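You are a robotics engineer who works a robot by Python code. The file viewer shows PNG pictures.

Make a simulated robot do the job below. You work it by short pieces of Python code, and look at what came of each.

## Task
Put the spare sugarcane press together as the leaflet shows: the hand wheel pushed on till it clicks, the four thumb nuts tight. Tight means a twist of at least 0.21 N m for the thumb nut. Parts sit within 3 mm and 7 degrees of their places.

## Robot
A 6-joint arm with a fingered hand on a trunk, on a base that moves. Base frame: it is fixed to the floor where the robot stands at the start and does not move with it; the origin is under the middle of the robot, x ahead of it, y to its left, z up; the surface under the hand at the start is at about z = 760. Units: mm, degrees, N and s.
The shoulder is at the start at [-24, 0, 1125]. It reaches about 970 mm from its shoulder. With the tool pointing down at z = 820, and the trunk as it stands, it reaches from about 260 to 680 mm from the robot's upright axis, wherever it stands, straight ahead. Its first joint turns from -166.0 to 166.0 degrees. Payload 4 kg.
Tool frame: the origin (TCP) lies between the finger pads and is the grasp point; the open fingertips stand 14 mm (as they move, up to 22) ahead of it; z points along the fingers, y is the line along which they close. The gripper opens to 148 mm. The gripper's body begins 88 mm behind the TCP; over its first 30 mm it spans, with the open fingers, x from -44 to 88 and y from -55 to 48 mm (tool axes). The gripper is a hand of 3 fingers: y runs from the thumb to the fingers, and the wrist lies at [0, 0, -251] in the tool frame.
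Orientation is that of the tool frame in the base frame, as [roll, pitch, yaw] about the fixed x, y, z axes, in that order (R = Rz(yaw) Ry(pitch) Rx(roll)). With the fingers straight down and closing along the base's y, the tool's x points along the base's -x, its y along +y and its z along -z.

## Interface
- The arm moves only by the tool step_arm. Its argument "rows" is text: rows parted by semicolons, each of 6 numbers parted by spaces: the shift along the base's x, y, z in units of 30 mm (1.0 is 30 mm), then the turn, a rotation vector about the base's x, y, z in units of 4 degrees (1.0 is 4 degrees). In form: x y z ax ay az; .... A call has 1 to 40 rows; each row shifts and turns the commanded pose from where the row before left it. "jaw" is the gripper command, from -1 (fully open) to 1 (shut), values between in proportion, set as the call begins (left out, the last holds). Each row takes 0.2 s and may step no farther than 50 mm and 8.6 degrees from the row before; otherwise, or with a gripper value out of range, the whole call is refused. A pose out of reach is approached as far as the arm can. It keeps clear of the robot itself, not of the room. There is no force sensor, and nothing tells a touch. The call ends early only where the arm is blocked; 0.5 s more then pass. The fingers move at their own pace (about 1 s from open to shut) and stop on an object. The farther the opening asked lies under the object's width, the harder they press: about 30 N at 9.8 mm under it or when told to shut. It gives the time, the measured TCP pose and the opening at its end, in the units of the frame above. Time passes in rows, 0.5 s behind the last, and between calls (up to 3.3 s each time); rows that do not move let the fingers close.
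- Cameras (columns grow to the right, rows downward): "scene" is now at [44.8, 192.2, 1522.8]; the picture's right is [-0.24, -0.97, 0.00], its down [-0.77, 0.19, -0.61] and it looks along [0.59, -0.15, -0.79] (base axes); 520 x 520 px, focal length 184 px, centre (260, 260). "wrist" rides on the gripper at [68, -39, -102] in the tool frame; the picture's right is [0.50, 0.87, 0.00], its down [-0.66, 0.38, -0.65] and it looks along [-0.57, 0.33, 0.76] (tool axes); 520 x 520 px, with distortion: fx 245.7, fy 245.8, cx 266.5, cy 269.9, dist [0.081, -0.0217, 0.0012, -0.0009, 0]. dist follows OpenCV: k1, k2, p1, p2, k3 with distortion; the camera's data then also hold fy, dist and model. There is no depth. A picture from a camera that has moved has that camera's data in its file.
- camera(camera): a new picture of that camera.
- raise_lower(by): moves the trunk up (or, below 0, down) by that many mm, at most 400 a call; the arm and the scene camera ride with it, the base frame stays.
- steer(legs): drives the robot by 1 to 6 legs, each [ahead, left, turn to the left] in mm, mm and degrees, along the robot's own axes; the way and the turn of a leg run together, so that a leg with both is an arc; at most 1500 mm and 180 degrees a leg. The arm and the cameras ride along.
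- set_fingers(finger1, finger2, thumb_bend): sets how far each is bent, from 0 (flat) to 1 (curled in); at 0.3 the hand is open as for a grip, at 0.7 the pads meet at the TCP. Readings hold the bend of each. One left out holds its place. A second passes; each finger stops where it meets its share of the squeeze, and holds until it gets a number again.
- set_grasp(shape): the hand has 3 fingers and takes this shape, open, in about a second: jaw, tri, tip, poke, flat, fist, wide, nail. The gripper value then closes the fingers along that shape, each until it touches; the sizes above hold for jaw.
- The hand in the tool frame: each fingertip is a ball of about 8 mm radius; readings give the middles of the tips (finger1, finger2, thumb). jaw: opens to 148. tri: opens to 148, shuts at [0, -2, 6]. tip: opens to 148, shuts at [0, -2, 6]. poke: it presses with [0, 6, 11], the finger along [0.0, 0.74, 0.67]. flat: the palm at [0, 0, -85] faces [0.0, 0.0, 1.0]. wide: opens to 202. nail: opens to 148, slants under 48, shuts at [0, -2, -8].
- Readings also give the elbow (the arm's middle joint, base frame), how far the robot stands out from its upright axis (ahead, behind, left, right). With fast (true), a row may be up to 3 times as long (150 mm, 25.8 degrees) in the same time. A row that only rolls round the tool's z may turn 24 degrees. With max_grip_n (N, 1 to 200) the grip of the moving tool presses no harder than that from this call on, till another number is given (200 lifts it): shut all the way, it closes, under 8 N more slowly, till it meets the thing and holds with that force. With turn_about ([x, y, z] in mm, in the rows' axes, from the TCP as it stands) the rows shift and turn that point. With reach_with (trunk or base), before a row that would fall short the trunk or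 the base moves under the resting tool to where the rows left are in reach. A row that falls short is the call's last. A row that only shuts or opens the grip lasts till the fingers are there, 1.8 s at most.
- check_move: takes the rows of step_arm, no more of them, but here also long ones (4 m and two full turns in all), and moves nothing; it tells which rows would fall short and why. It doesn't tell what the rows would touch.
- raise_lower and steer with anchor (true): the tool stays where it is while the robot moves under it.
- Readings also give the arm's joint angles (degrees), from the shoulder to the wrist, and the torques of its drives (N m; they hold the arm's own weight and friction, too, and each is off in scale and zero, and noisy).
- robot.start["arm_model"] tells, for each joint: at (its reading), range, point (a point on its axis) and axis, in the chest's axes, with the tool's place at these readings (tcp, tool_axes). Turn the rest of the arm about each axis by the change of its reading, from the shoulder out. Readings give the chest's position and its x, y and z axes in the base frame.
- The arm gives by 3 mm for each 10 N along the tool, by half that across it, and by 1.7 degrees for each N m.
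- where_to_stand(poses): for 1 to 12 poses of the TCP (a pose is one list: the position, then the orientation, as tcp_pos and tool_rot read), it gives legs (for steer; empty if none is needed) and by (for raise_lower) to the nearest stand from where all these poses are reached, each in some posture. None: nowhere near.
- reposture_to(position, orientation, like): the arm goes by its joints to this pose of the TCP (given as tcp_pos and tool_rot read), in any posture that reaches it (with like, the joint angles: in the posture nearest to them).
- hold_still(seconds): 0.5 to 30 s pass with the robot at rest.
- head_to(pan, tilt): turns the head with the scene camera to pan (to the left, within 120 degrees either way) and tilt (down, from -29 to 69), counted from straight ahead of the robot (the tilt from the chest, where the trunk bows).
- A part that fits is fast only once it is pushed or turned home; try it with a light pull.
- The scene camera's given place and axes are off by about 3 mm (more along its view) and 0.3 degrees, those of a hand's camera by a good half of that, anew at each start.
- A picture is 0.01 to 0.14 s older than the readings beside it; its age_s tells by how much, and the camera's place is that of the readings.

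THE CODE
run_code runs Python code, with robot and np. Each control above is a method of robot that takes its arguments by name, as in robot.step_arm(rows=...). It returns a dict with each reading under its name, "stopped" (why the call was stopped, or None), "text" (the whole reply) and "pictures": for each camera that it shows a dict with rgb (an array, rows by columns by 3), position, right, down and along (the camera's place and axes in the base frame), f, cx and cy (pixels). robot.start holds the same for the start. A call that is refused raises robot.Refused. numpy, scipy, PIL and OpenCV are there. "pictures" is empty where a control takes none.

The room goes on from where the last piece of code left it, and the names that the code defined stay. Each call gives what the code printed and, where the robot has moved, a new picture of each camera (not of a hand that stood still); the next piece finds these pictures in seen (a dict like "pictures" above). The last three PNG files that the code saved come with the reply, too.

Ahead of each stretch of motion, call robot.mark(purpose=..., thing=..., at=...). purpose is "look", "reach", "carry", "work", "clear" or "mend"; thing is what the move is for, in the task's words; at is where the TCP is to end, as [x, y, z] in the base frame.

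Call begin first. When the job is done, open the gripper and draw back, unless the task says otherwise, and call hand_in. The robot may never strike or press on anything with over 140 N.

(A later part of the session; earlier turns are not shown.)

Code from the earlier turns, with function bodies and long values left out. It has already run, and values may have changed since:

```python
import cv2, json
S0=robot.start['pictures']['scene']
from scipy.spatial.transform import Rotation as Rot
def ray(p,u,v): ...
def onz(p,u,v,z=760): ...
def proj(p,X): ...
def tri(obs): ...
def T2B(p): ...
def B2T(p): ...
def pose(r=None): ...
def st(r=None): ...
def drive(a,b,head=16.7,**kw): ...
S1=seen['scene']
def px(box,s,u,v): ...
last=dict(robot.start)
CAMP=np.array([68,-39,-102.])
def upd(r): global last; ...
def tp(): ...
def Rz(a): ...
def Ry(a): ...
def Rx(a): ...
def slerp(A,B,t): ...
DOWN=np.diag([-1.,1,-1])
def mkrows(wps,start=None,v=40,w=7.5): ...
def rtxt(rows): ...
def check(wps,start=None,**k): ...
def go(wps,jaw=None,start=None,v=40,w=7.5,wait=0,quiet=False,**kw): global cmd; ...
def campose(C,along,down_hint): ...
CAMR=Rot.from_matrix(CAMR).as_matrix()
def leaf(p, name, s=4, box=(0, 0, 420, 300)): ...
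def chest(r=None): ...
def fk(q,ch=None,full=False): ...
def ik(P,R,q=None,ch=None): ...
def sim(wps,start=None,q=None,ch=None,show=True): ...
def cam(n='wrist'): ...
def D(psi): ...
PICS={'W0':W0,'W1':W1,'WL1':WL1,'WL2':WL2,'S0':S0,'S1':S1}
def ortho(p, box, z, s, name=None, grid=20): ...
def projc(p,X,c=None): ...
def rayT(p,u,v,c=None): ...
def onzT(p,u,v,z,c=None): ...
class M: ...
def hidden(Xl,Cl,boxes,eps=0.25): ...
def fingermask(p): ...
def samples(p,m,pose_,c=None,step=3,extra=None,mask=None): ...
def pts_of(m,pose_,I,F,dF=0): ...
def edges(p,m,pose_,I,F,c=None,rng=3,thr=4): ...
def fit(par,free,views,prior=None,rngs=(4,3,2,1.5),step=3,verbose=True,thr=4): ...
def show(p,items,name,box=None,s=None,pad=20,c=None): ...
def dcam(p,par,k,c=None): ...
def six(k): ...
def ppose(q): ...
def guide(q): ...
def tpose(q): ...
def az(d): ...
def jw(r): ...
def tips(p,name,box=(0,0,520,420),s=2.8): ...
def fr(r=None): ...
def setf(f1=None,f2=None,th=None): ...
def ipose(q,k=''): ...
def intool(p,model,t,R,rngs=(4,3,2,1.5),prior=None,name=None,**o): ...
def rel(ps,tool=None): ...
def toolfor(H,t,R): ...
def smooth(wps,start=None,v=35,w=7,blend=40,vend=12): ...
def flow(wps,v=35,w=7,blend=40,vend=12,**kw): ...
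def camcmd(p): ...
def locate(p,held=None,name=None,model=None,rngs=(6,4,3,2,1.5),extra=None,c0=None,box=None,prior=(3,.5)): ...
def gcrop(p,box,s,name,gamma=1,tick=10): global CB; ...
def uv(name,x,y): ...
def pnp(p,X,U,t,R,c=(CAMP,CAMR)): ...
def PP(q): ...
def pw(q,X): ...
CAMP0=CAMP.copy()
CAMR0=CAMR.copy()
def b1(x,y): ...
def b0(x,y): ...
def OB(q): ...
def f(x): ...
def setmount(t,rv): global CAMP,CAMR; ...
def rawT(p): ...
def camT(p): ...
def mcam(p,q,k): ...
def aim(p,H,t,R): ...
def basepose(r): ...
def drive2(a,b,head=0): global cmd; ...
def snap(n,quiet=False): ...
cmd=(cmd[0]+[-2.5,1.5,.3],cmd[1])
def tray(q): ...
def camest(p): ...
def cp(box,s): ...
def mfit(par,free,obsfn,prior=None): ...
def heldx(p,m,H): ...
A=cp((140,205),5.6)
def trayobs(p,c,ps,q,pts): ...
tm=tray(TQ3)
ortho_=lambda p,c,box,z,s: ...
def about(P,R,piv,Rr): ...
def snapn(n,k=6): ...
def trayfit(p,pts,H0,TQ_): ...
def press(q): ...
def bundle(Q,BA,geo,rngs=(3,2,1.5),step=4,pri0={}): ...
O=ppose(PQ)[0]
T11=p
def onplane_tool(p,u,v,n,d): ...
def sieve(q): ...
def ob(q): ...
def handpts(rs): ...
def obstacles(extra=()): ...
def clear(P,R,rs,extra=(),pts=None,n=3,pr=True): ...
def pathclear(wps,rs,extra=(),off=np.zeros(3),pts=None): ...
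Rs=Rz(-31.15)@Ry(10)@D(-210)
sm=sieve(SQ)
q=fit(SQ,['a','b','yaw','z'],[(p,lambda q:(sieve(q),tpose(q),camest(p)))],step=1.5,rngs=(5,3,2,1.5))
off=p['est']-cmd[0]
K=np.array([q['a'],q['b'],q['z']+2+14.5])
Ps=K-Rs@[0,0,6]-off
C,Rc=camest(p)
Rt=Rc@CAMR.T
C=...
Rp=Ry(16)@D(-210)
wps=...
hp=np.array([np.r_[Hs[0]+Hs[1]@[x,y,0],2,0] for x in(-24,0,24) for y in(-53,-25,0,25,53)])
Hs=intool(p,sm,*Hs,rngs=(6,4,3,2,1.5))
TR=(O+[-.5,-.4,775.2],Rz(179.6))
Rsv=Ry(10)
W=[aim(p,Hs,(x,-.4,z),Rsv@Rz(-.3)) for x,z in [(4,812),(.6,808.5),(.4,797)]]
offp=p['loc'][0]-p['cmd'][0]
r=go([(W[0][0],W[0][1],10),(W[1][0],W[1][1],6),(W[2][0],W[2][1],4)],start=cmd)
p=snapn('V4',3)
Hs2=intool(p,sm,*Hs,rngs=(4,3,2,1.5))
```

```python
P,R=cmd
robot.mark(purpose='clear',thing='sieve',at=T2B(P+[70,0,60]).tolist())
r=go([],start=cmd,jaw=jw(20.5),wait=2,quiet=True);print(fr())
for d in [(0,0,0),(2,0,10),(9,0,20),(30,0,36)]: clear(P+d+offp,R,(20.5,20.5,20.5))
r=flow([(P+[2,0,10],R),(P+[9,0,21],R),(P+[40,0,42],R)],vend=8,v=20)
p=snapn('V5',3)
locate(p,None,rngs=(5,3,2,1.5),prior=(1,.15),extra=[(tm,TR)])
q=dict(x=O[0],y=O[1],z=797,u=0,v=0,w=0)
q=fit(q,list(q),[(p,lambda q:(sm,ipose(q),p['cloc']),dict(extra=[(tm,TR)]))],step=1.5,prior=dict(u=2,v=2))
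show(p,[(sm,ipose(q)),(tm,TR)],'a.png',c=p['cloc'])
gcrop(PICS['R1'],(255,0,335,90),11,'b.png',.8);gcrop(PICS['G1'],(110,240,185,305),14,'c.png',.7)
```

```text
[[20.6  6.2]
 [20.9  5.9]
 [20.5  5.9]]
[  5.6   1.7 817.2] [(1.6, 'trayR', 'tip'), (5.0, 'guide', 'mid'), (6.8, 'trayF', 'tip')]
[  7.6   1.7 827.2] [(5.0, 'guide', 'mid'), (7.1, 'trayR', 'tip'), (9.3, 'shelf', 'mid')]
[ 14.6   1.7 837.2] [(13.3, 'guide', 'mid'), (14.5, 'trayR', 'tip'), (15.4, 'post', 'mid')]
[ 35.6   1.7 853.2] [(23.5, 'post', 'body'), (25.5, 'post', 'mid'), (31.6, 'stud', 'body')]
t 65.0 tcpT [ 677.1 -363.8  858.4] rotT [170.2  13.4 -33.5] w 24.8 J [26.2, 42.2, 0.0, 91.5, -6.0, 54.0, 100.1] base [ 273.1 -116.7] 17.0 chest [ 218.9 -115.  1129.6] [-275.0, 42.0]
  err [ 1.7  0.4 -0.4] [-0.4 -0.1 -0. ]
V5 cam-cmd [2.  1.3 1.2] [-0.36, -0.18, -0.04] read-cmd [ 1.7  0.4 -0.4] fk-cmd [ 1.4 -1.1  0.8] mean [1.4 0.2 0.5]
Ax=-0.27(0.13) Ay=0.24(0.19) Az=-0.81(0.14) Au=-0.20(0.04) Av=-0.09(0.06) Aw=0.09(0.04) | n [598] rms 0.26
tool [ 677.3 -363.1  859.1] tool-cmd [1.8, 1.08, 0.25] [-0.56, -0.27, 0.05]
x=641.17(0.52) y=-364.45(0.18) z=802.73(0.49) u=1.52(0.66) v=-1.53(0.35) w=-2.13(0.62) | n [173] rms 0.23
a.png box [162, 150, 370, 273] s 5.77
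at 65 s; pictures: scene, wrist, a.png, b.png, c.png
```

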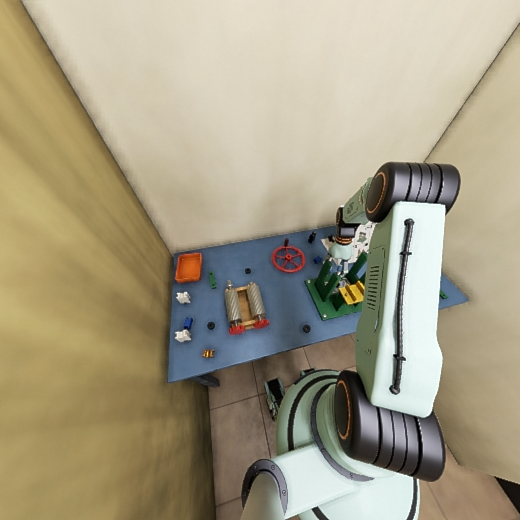

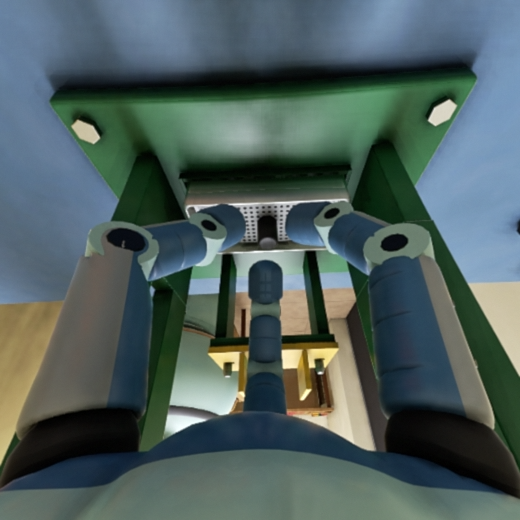

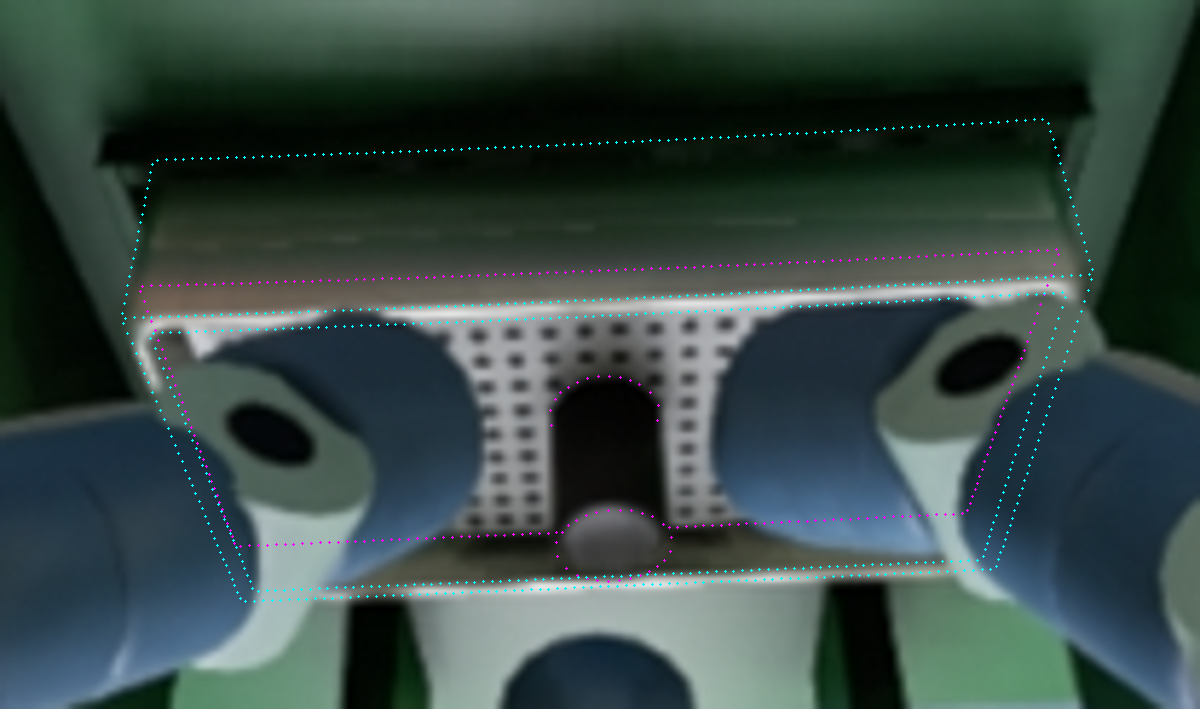

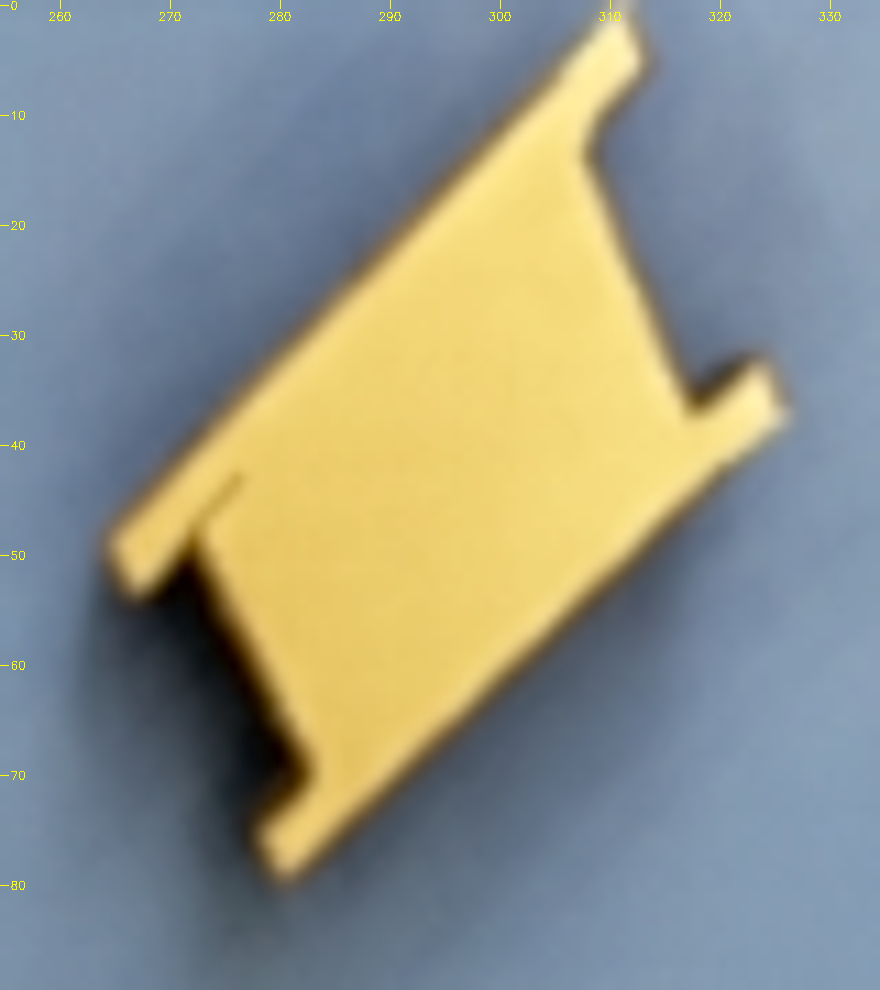

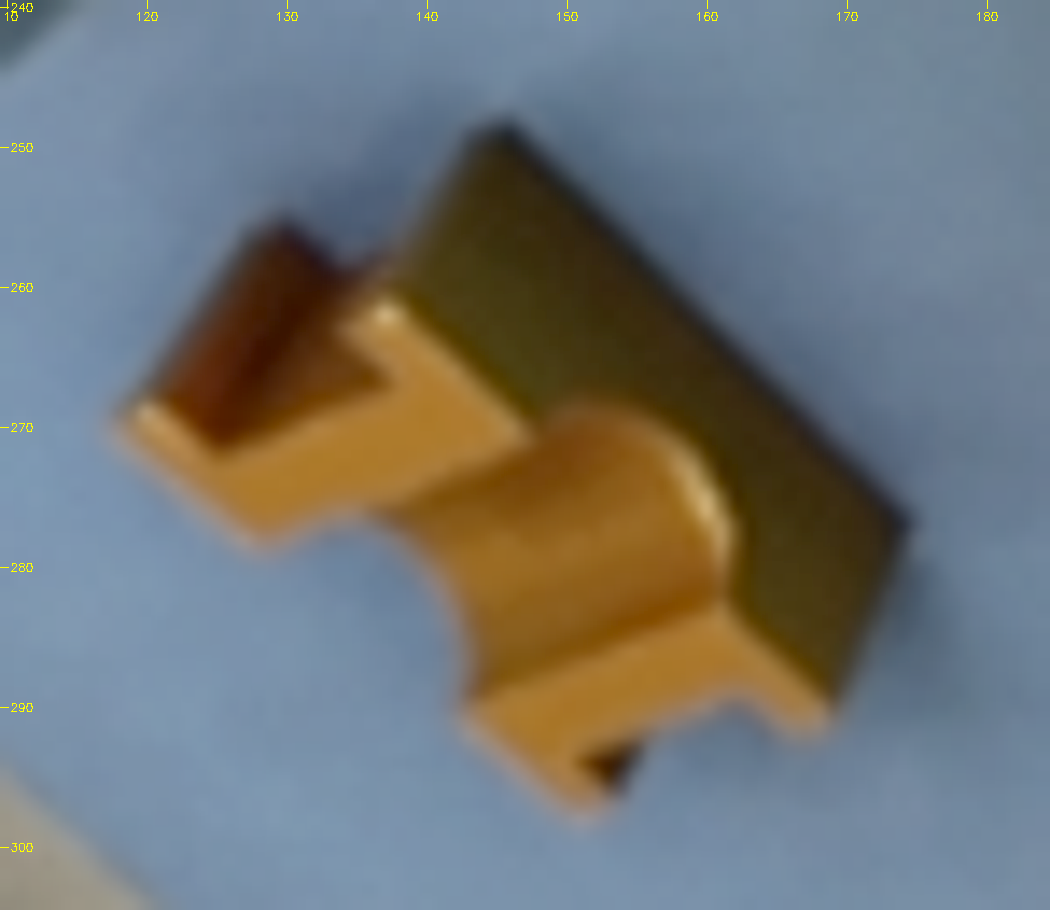

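```python
def block(q):
    m=M();L=q['L'];W=q['W'];l=q['l'];w=q['w'];H_=q['H'];g=q.get('g',0);gt=q.get('gt',0);gb=q.get('gb',0)
    half=[(0,W),(L,W),(L,w),(l,w),(l,-w),(L,-w),(L,-W),(0,-W)]
    for z,gr,sg_ in ((H_,gt,-1),(0,gb,1)):
        for e in(1,-1):
            pts=[(e*x,y,z) for x,y in half]
            if gr: pts[0]=(e*g,W,z);pts[-1]=(e*g,-W,z);m.poly(pts)
            else: m.poly(pts,False)
        if gr:
            for y in (W,-W): m.poly([(g*np.cos(t),y,z+sg_*q.get('gd',g)*np.sin(t)) for t in np.linspace(0,np.pi,9)],False)
    for e in(1,-1):
        for x,y in half[1:-1]: m.seg.append((np.array([e*x,y,0.]),np.array([e*x,y,H_])))
        m.occ(e*g,e*l,-W,W,0,H_)
        for s in(1,-1): m.occ(e*(l-1),e*L,s*w,s*W,0,H_)
    m.occ(-l,l,-W,W,g*gb,H_-g*gt)
    return m
R1=PICS['R1'];G1=PICS['G1'];G3=PICS['G3'];G4=PICS['G4']
for pp in (R1,G1,G3,G4):
    C,Rc=rawT(pp);Rn=Rc@CAMR0.T;Pn=C-Rn@CAMP0;pp['est']=(Pn+pp['cmd'][0]*2+(B2T(pp['rd']['tcp_pos'])))/4
ZT=761.5
ac=cp((110,240),14);ab=cp((255,0),11)
BQ=dict(L=19.5,W=10,l=14.5,w=7.3,H=18,g=8,a4=665,b4=-873,y4=-5,a3=491,b3=-713,y3=-54)
def ob(q):
    w4=lambda *x: Rz(q['y4'])@np.array(x,float)+[q['a4'],q['b4'],ZT];w3=lambda *x: Rz(q['y3'])@np.array(x,float)+[q['a3'],q['b3'],ZT]
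    L,W,l,w,H_,g=[q[k] for k in ('L','W','l','w','H','g')];c=camest(G1);c2=camest(R1)
    return [(G1,c,w4(-L,W,0),ac(508,118)),(G1,c,w4(L,W,0),ac(912,520)),(G1,c,w4(-L,W,H_),ac(385,302)),(G1,c,w4(L,W,H_),ac(835,718)),(G1,c,w4(-L,-W,H_),ac(108,420)),(G1,c,w4(L,-W,H_),ac(575,825)),(G1,c,w4(-g,W,H_),ac(535,435)),(G1,c,w4(g,W,H_),ac(722,605)),(G1,c,w4(-g,-W,H_),ac(262,553)),(G1,c,w4(g,-W,H_),ac(462,712)),(G1,c,w4(-l,w,H_),ac(395,385)),(G1,c,w4(-l,-w,H_),ac(220,455)),
     (R1,c2,w3(L,-W,H_),ab(102,540)),(R1,c2,w3(L,W,H_),ab(287,888)),(R1,c2,w3(-L,W,H_),ab(793,418)),(R1,c2,w3(l,-w,H_),ab(195,532)),(R1,c2,w3(l,w,H_),ab(316,775)),(R1,c2,w3(-l,w,H_),ab(695,417)),(R1,c2,w3(-l,-w,H_),ab(588,143))]
BQ=mfit(BQ,list(BQ),ob)
def bv(q,k,pp,**o): return block({**q,**o}),(np.array([q['a'+k],q['b'+k],ZT]),Rz(q['y'+k])),camest(pp)
BQ['gd']=BQ['g']
BQ=fit(BQ,list(BQ),[(G1,lambda q:bv(q,'4',G1,gt=1)),(R1,lambda q:bv(q,'3',R1,gb=1))],step=1,rngs=(2,1.5))
show(G1,[bv(BQ,'4',G1,gt=1)],'a.png');show(R1,[bv(BQ,'3',R1,gb=1)],'b.png')
gcrop(PICS['S3'],(165,300,230,370),14,'c.png');print(onzT(PICS['S3'],208.5,353,770),onzT(S1,138,349.5,770),onzT(S0,200.3,307.3,770))
```

```text
L=20.00 W=11.04 l=14.97 w=7.39 H=19.30 g=8.30 a4=667.71 b4=-874.46 y4=6.39 a3=493.88 b3=-712.14 y3=-54.53 res [-0.1 -0.1  0.5  0.3  0.2  0.1  0.3 -0.  -0.   0.4  0.3 -0.5 -0.3 -0.  -0.3  0.1 -0.3 -0.3 -0.7 -0.   0.6 -0.3 -0.1  0.4  0.2 -0.3 -0.2 -0.2 -0.1 -0.2  0.1
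  0.5 -0.1  0.1  0.2 -0.  -0.   0.2]
L=19.51(0.11) W=10.54(0.04) l=14.69(0.06) w=7.82(0.10) H=19.35(0.30) g=8.03(0.25) a4=668.00(0.21) b4=-873.77(0.16) y4=5.90(0.71) a3=493.96(0.04) b3=-712.35(0.05) y3=-54.08(0.16) gd=8.73(0.46) | n [119, 333] rms 0.20
a.png box [99, 228, 194, 317] s 10
b.png box [244, 0, 344, 98] s 10
[502.  228.9 770. ] [502.  232.2 770. ] [505.4 229.6 770. ]
at 65 s; pictures: a.png, b.png, c.png
```

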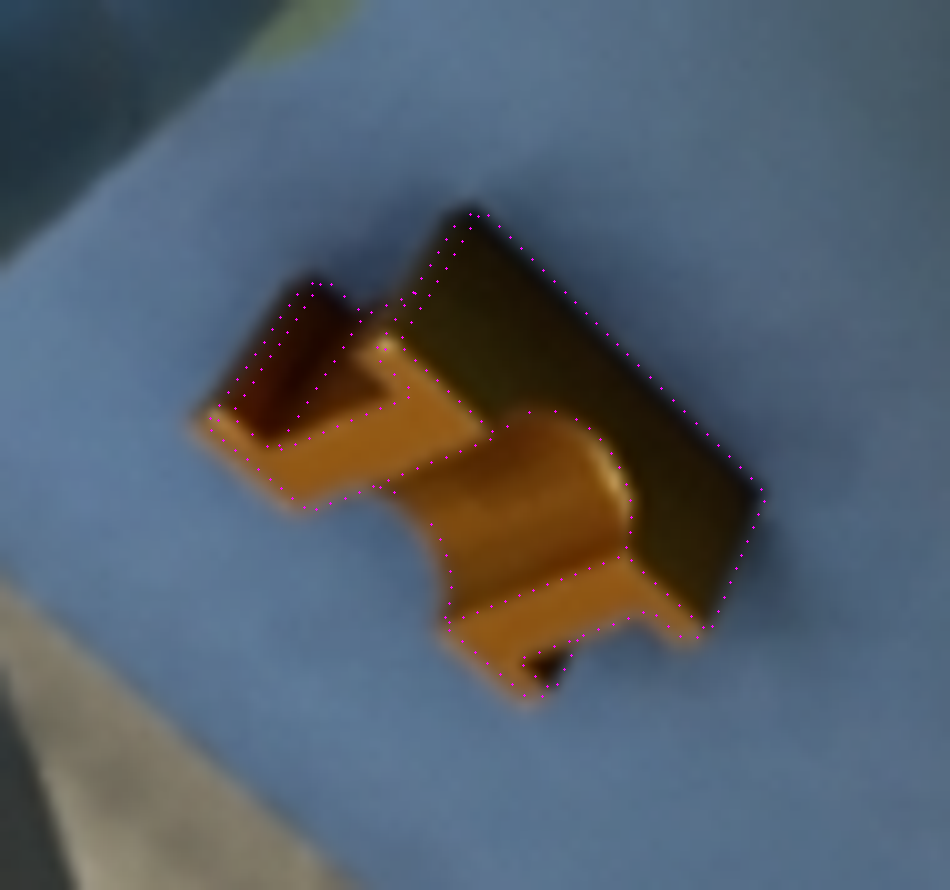

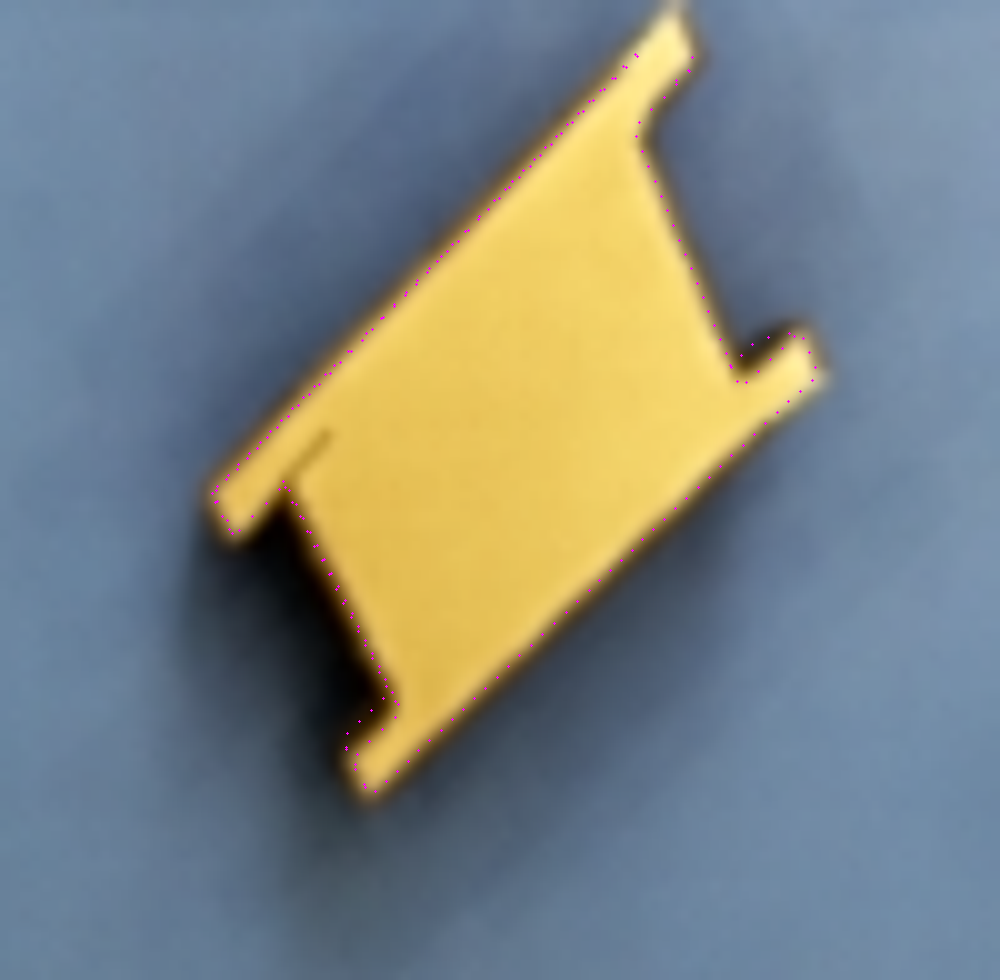

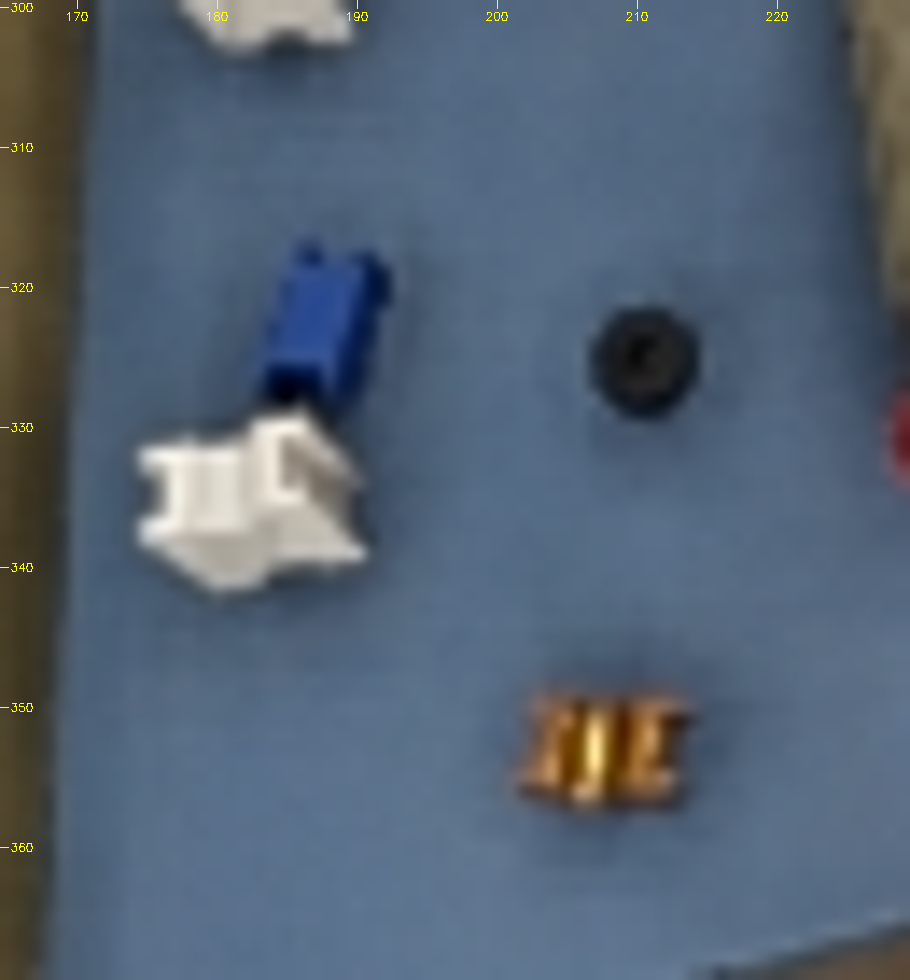

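```python
BQ.update(L=19.8,W=10.7,l=14.75,w=7.7,H=19.3,g=8.2,gd=8.5)
a_=cp((165,300),14);S3=PICS['S3']
e=[onzT(S3,*a_(x,y),780) for x,y in [(535,692),(688,707),(518,792),(672,803)]];d=(e[1]-e[0]+e[3]-e[2]);y1=np.degrees(np.arctan2(d[1],d[0]));print(np.mean(e,0),y1)
psi=y1
def gpose(c,psi,z,dy=-10): return np.array([c[0],c[1],z])-D(psi)@[0,dy,0],D(psi)
Pg,Rg=gpose([503,230],psi,ZT+16.5)
P,R=cmd
wps=smooth([([765,-362,900],None),([770,-200,930],Rz(30)@Ry(8)@D(-210)),([660,60,930],D(-140)),(Pg+[0,0,90],Rg),(Pg+[0,0,45],Rg)],vend=15,v=40)
pathclear(wps,(33,33,33));sim(wps[::4]+[(Pg,Rg)])
robot.mark(purpose='reach',thing='lower bronze bearing',at=T2B(Pg).tolist())
r=go(wps,start=cmd,w=8.5,jaw=jw(34))
p=snapn('B1',3);print(fr())
lowm=block({**BQ,'gt':1});upm=block({**BQ,'gb':1})
show(p,[(lowm,(np.array([503,230,ZT]),Rz(psi)),camest(p))],'a.png',pad=30)
```

```text
[500.6 230.1 780. ] -108.24636233202096
min clearance [(30.9, [768.0, -278.0, 915.0]), (31.7, [689.0, -364.0, 865.0])]
[ 689.  -363.9  865.1] [25.8 42.9 88.6 -5.2 56.5 99.7] 
[ 766.5 -312.3  909.2] [18.2 43.1 77.8 -4.4 64.5 96.3] 
[ 758.9 -174.5  929.8] [ 4.6 31.4 95.4 -4.7 51.6 84.6] 
[697.1 -27.7 930. ] [-12.1  23.2 111.2  -4.6  40.7  79.1] 
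[619.  106.4 912.8] [-31.5  22.4 118.7  -7.4  32.6  78.6] 
[518.5 220.1 868.5] [-51.4  29.8 119.3 -13.2  26.8  82.2] 
[512.5 226.9 778. ] [-51.3  42.7 116.8 -21.   16.8  89.4] 
t 70.1 tcpT [514.3 228.3 823.5] rotT [179.8  -0.4  71.5] w 52.0 J [-51.9, 36.2, 0.0, 118.3, -16.9, 21.3, 86.0] base [ 273.1 -116.6] 17.0 chest [ 218.9 -114.9 1129.6] [-275.0, 42.0]
  err [1.8 1.5 0.5] [ 0.3 -0.3 -0.3]
B1 cam-cmd [3.1 2.8 0.5] [0.3, -0.21, -0.27] read-cmd [1.8 1.5 0.5] fk-cmd [1.5 1.2 0.6] mean [1.8 1.8 0.5]
[[33.6  6.2]
 [33.6  6.5]
 [34.6  6.4]]
a.png box [189, 128, 307, 265] s 8.76
at 70 s; pictures: scene, wrist, a.png
```

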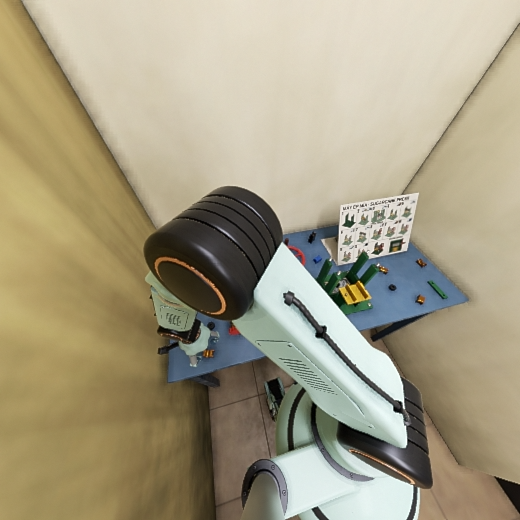

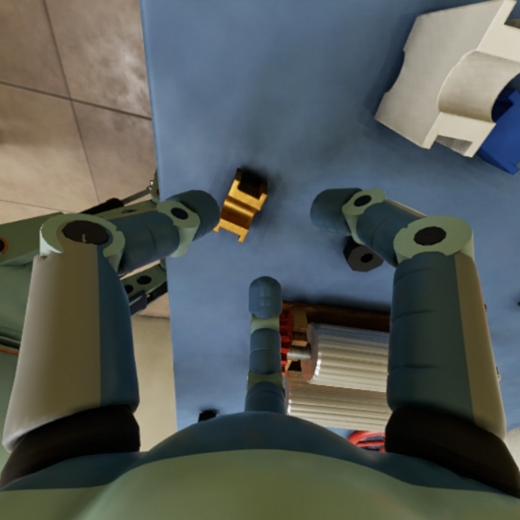

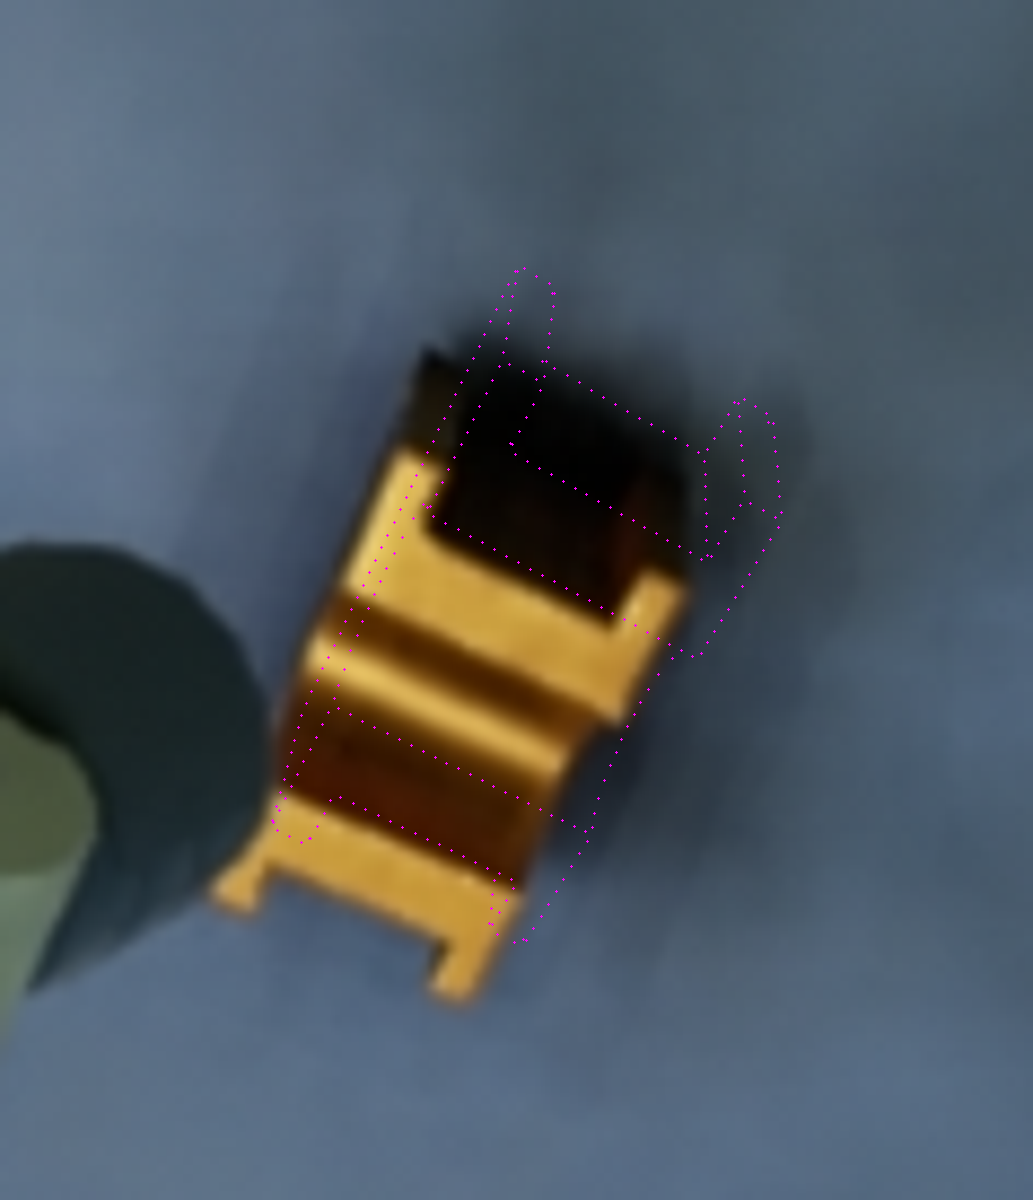

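```python
def gradimg(p):
    if 'gx' not in p:
        f=p['rgb'].astype(np.float32);f=cv2.GaussianBlur(f,(0,0),.9)
        p['gx']=cv2.Sobel(f,cv2.CV_32F,1,0,ksize=3)/8;p['gy']=cv2.Sobel(f,cv2.CV_32F,0,1,ksize=3)/8
    return p['gx'],p['gy']
def search(p,m,t,R,c,rx=12,ry=12,ra=12,axes=None,up=(0,0,1),sx=1,sa=2,rz=0,mask=None,extra=None):
    gx,gy=gradimg(p);best=(-1,);axes=np.eye(3) if axes is None else axes
    I,F=samples(p,m,(t,R),c,2,mask=mask,extra=extra)
    g=np.stack(np.meshgrid(np.arange(-rx,rx+.01,sx),np.arange(-ry,ry+.01,sx),np.arange(-rz,rz+.01,sx),indexing='ij'),-1).reshape(-1,3)@axes.T
    for an in np.arange(-ra,ra+.01,sa):
        R2=Rot.from_rotvec(np.array(up)*np.radians(an)).as_matrix()@R
        X=pts_of(m,(t,R2),I,F);tg=projc(p,pts_of(m,(t,R2),I,F,.01),c)-projc(p,X,c);tg/=np.linalg.norm(tg,axis=1)[:,None]+1e-12
        u=projc(p,(X[None]+g[:,None]).reshape(-1,3),c).round().astype(int).clip(0,519).reshape(len(g),-1,2)
        e=gx[u[...,1],u[...,0]]*(-tg[:,1])[None,:,None]+gy[u[...,1],u[...,0]]*tg[:,0][None,:,None]
        s=np.sqrt(np.linalg.norm(e,axis=2)).mean(1);k=s.argmax()
        if s[k]>best[0]: best=(s[k],t+g[k],R2)
    return best[1],best[2]
def ontable(p,m,a,b,yaw,name='a.png',z=None,r=12,ra=12,freez=False,**o):
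    c=camest(p);t,R=search(p,m,np.array([a,b,ZT if z is None else z]),Rz(yaw),c,r,r,ra)
    q=dict(a=t[0],b=t[1],z=t[2],yaw=np.degrees(np.arctan2(R[1,0],R[0,0])))
    q=fit(q,['a','b','yaw']+['z']*freez,[(p,lambda q:(m,tpose(q),c),o)],step=1,rngs=(2.5,2,1.5))
    if name: show(p,[(m,tpose(q),c)],name,pad=12,s=8)
    return q
q=ontable(p,lowm,503,230,psi)
BQ2=dict(BQ);BQ2.update(q)
BQ2=fit(BQ2,['a','b','yaw','L','W','l','w','H','g'],[(p,lambda q:(block({**q,'gt':1}),tpose(q),camest(p)))],step=1,rngs=(1.5,1.5),prior=dict(H=.5))
```

```text
a=498.30(0.05) b=223.34(0.06) yaw=-105.50(0.21) | n [339] rms 0.31
a.png box [201, 155, 278, 253] s 8
a=498.34(0.05) b=223.48(0.21) yaw=-105.40(0.22) L=19.53(0.16) W=10.67(0.06) l=14.56(0.09) w=7.48(0.09) H=19.47(0.38) g=8.48(0.07) | n [339] rms 0.26
at 70 s; pictures: a.png
```

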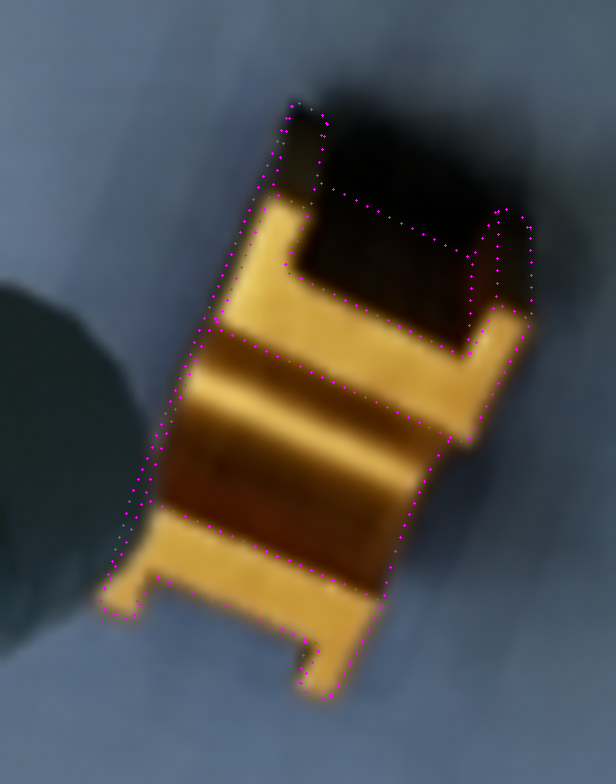

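```python
BQ.update(L=19.6,W=10.7,l=14.65,w=7.6,g=8.4);lowm=block({**BQ,'gt':1});upm=block({**BQ,'gb':1})
def offs(p): 
    C,Rc=camest(p);Rt=Rc@CAMR.T;return C-Rt@CAMP-p['cmd'][0],Rt@p['cmd'][1].T
def tocmd(p,P,R):
    o,Ro=offs(p);return P-o,Ro.T@R
def descend(p,P,R,h=16,**kw):
    P,R=tocmd(p,P,R);return go([(P+[0,0,h],R,18),(P,R,8)],start=cmd,**kw)
def held0(p,ps):
    C,Rc=camest(p);Rt=Rc@CAMR.T;return rel(ps,(C-Rt@CAMP,Rt))
def inhand(p,m,H,name='a.png',r=5,ra=8,rz=0,**o):
    t,R=search(p,m,H[0],H[1],(CAMP,CAMR),r,r,ra,rz=rz)
    H=intool(p,m,t,R,rngs=(2.5,2,1.5),**o)
    if name: show(p,[(m,H,(CAMP,CAMR))],name,pad=20,s=8)
    print('H',H[0],Rot.from_matrix(H[1]@DOWN).as_rotvec(degrees=True));return H
r=descend(p,*gpose([q['a'],q['b']],q['yaw'],ZT+17),max_grip_n=12)
p=snapn('B2',2)
r=setf(.65,.65,.62);print(r['fingertips'])
p=snapn('B3',3)
Hb=inhand(p,lowm,held0(p,tpose(q)))
```

```text
t 71.3 tcpT [508.  219.7 778.8] rotT [179.8  -0.3  74.6] w 52.0 J [-51.2, 42.0, 0.0, 118.9, -23.5, 15.2, 89.0] base [ 273.1 -116.7] 17.0 chest [ 218.8 -115.  1129.6] [-275.0, 42.0]
  err [1.8 0.9 0.8] [ 0.4 -0.4 -0.1]
B2 cam-cmd [3.2 1.  1.3] [0.49, -0.32, 0.12] read-cmd [1.8 0.9 0.8] fk-cmd [1.4 0.3 0.8] mean [1.8 0.7 1. ]
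bend [0.62, 0.64, 0.62] r,z [[22.5, 6.7], [18.7, 6.0], [23.3, 6.1]] w 25.5
[[18.8, 12.3, 6.7], [-16.0, 9.6, 6.0], [0.5, -23.3, 6.1]]
B3 cam-cmd [2.3 2.5 1.6] [0.54, -0.33, 0.11] read-cmd [2.  1.5 0.7] fk-cmd [1.8 0.7 1.5] mean [1.7 1.6 1.3]
x=-0.26(0.48) y=-7.10(0.23) z=14.33(0.52) u=-0.35(0.50) v=0.57(0.54) w=-0.74(0.31) | n [182] rms 0.30
a.png box [192, 170, 312, 302] s 8
H [-0.3 -7.1 14.3] [-0.3  0.4  5.5]
at 73 s; pictures: scene, wrist, a.png
```

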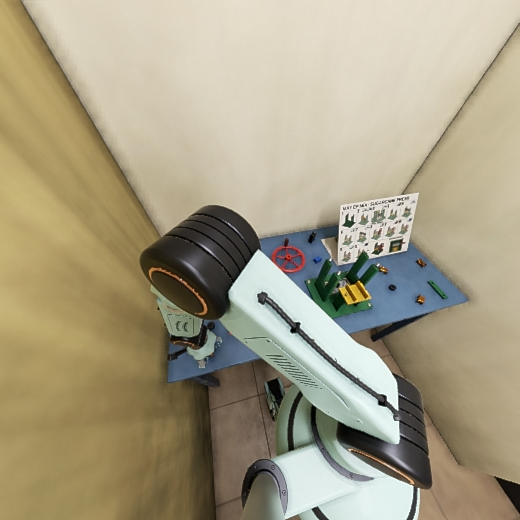

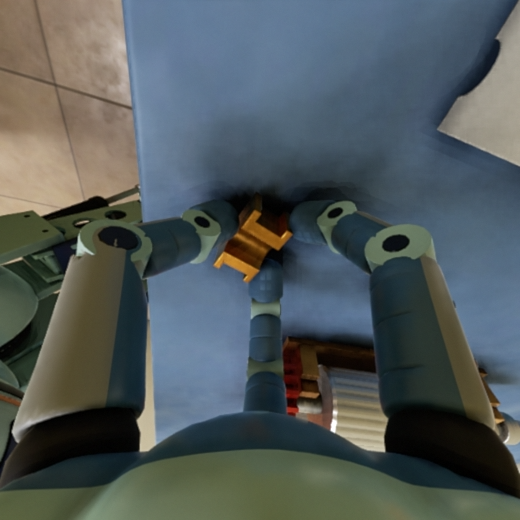

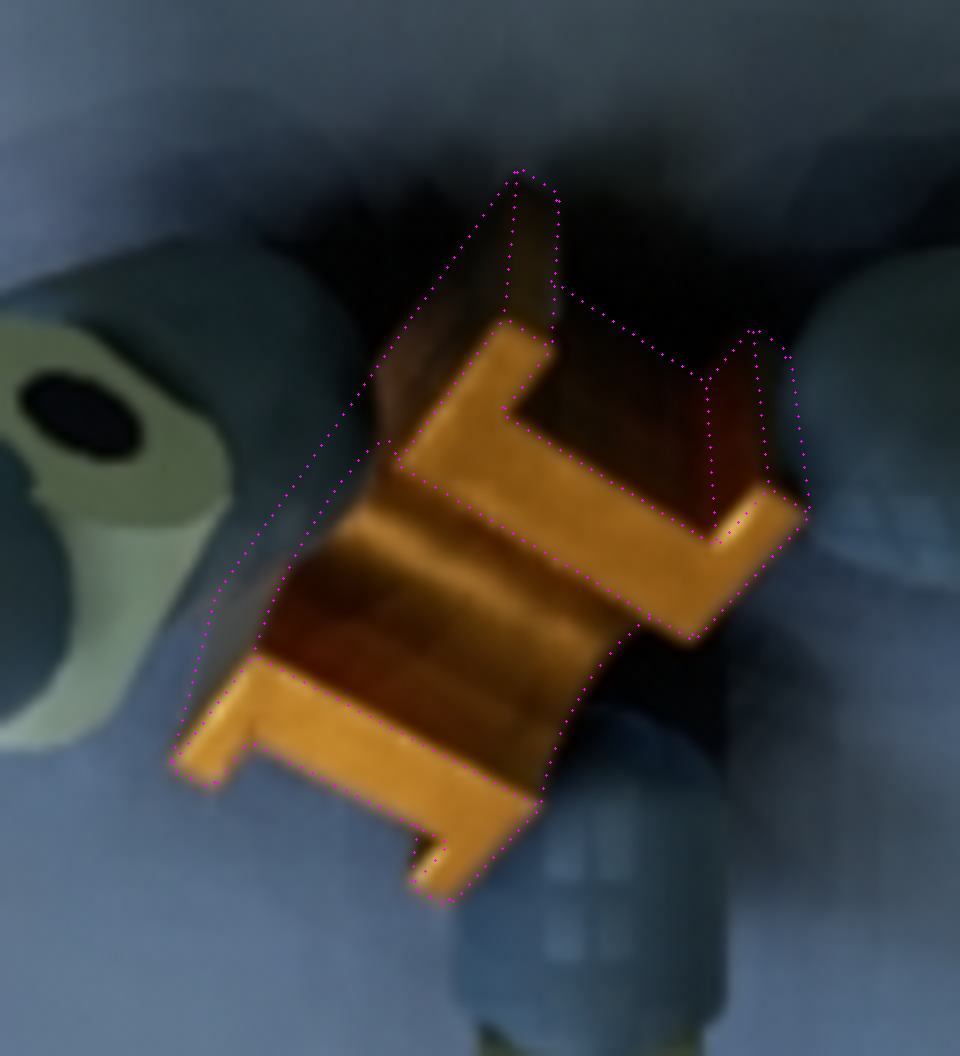

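```python
robot.mark(purpose='mend',thing='lower bronze bearing',at=last['tcp_pos'])
r=setf(.655,.655,.58);print(r['fingertips'])
r=setf(None,None,.63);print(r['fingertips'])
p=snapn('B4',3)
Hb=inhand(p,lowm,Hb)
```

```text
bend [0.65, 0.65, 0.57] r,z [[17.5, 6.4], [17.4, 5.7], [33.4, 7.1]] w 29.1
[[15.3, 8.4, 6.4], [-14.9, 8.9, 5.7], [-0.5, -33.4, 7.1]]
bend [0.65, 0.63, 0.63] r,z [[17.5, 6.4], [20.3, 7.3], [18.4, 4.7]] w 16.1
[[15.3, 8.4, 6.4], [-16.9, 11.2, 7.3], [-0.2, -18.4, 4.7]]
B4 cam-cmd [2.4 2.4 1.6] [0.52, -0.35, 0.11] read-cmd [2.  1.5 0.7] fk-cmd [1.7 0.3 1.5] mean [1.7 1.4 1.3]
x=-8.38(0.85) y=-1.11(0.35) z=18.25(0.89) u=-5.79(1.11) v=-4.00(0.92) w=0.65(0.44) | n [95] rms 0.29
a.png box [193, 185, 313, 308] s 8
H [-8.4 -1.1 18.2] [-6.5 -2.9 14.1]
at 75 s; pictures: scene, wrist, a.png
```

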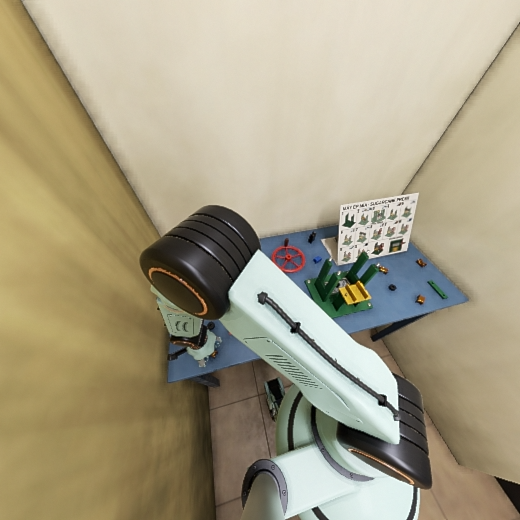

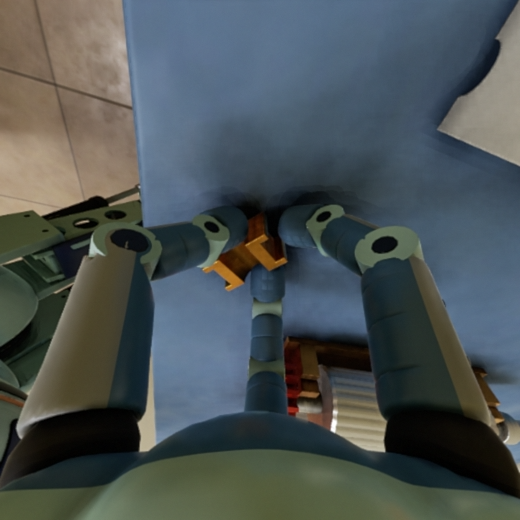

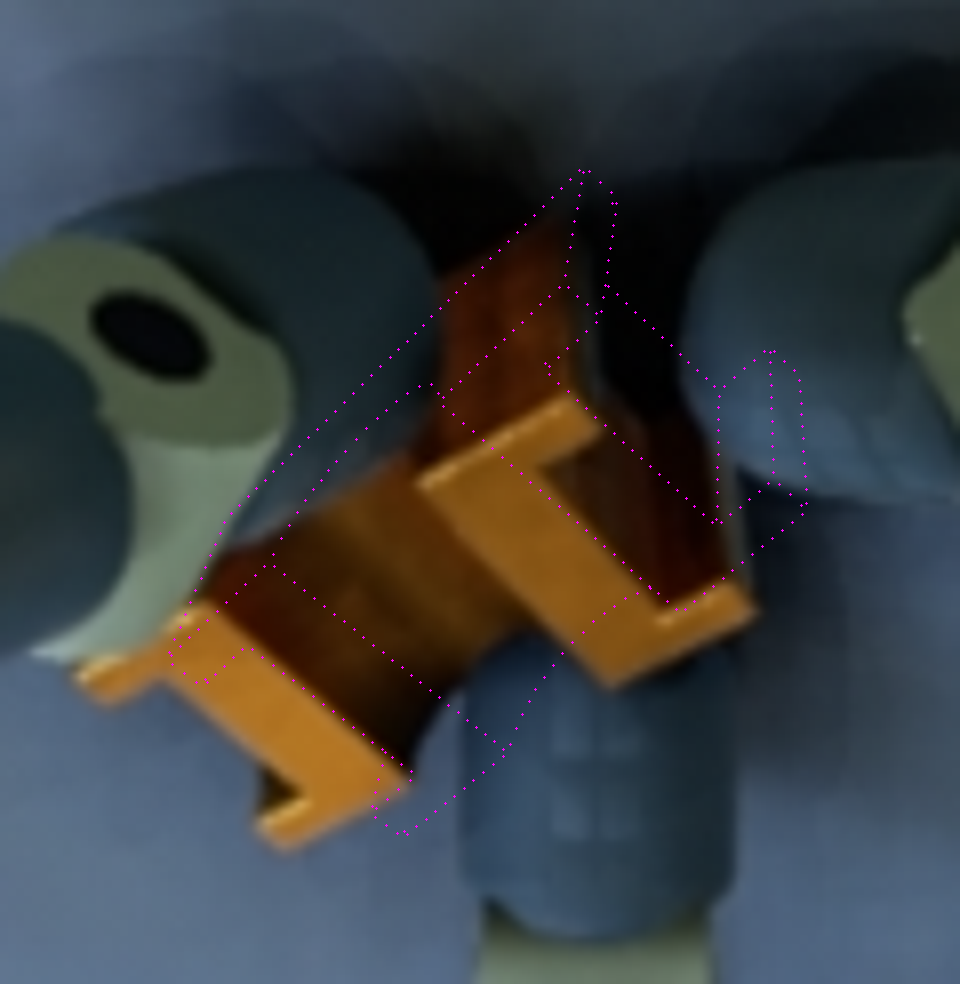

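```python
r=setf(.6,.6,.55)
P,R=cmd
r=go([(P+[0,0,27],R,14)],start=cmd)
p=snapn('B5',3)
C,Rc=camest(PICS['B4']);Rt=Rc@CAMR.T;g0=C-Rt@CAMP+Rt@[-8,-6,17]
q=ontable(p,lowm,g0[0],g0[1],-105.5-28,r=8,ra=20)
```

```text
bend [0.6, 0.6, 0.55] r,z [[24.8, 5.7], [25.6, 6.2], [36.4, 7.1]] w 38.5
t 76.9 tcpT [507.6 220.3 807. ] rotT [179.8  -0.3  74.6] w 38.8 J [-51.6, 37.9, 0.0, 120.0, -19.9, 18.0, 85.6] base [ 273.  -116.7] 17.0 chest [ 218.7 -115.1 1129.6] [-275.0, 42.0]
  err [1.5 1.5 2. ] [ 0.4 -0.4 -0.1]
B5 cam-cmd [3.5 1.1 1.8] [0.53, -0.36, 0.04] read-cmd [1.5 1.5 2. ] fk-cmd [1.2 0.2 1.6] mean [1.7 0.9 1.8]
a=495.93(0.05) b=210.20(0.05) yaw=-133.57(0.20) | n [402] rms 0.33
a.png box [193, 177, 289, 269] s 8
at 77 s; pictures: scene, wrist, a.png
```

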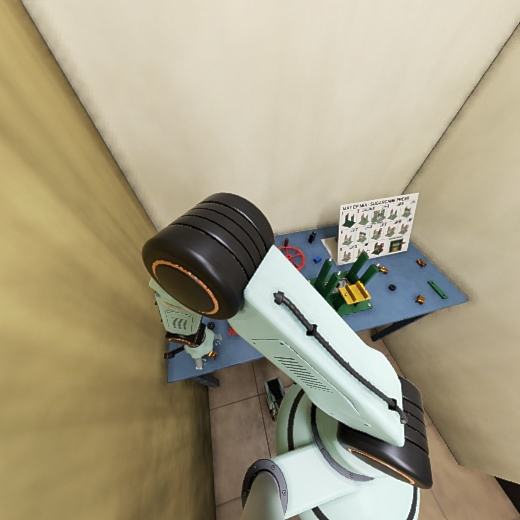

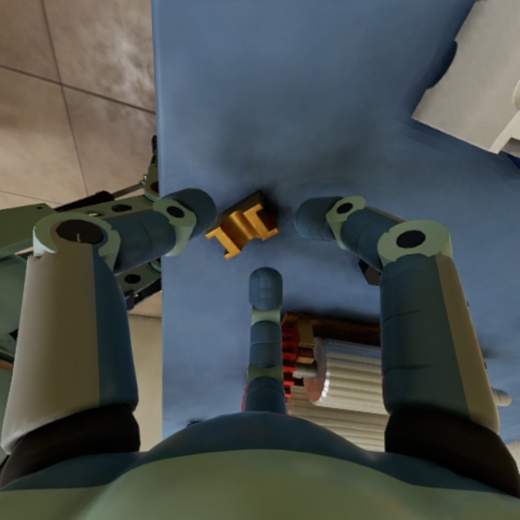

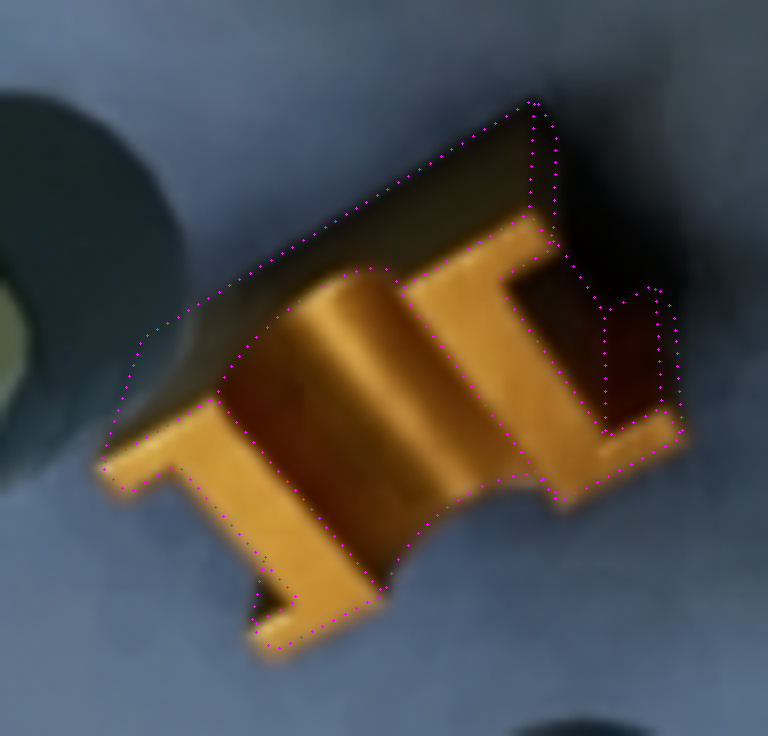

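```python
r=setf(.66,.66,.545)
Pg,Rg=tocmd(p,*gpose([q['a'],q['b']],q['yaw'],ZT+16.8,-14))
r=go([(Pg+[0,0,26],Rg),(Pg+[0,0,12],Rg,14),(Pg,Rg,7)],start=cmd)
p=snapn('B6',2)
H0=inhand(p,lowm,held0(p,tpose(q)),'b.png',r=3,ra=4)
r=setf(None,None,.64);print(r['fingertips'])
p=snapn('B7',3)
Hb=inhand(p,lowm,H0)
```

```text
bend [0.65, 0.65, 0.54] r,z [[16.3, 6.5], [15.9, 5.9], [36.4, 5.6]] w 32.7
t 79.6 tcpT [504.4 201.3 777.6] rotT [179.8   0.1  46.4] w 31.5 J [-49.9, 41.2, 0.0, 121.7, -26.2, 13.6, 118.8] base [ 273.1 -116.7] 17.0 chest [ 218.8 -114.8 1129.6] [-275.0, 42.0]
  err [0.1 1.7 1.1] [ 0.2 -0.3  0. ]
B6 cam-cmd [1.5 0.  1.7] [0.22, -0.26, 0.19] read-cmd [0.1 1.7 1.1] fk-cmd [0.3 0.8 1.3] mean [0.3 0.8 1.4]
x=2.22(0.30) y=-13.65(0.09) z=15.27(0.34) u=0.58(0.26) v=0.09(0.37) w=-0.01(0.16) | n [291] rms 0.25
b.png box [185, 158, 302, 294] s 8
H [  2.2 -13.7  15.3] [0.7 0.3 0.1]
bend [0.65, 0.64, 0.63] r,z [[18.0, 6.0], [18.7, 6.5], [22.1, 6.0]] w 21.1
[[13.1, 12.3, 6.0], [-14.3, 12.0, 6.5], [-0.1, -22.1, 6.0]]
B7 cam-cmd [1.6 0.1 1.8] [0.26, -0.3, 0.24] read-cmd [0.2 1.7 1.3] fk-cmd [-0.3 -0.2  1.2] mean [0.2 0.5 1.4]
x=2.53(0.41) y=-6.97(0.16) z=13.33(0.48) u=3.72(0.38) v=0.34(0.46) w=-7.49(0.25) | n [157] rms 0.26
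a.png box [199, 167, 317, 300] s 8
H [ 2.5 -7.  13.3] [4.4 0.4 0.6]
at 81 s; pictures: scene, wrist, b.png, a.png
```

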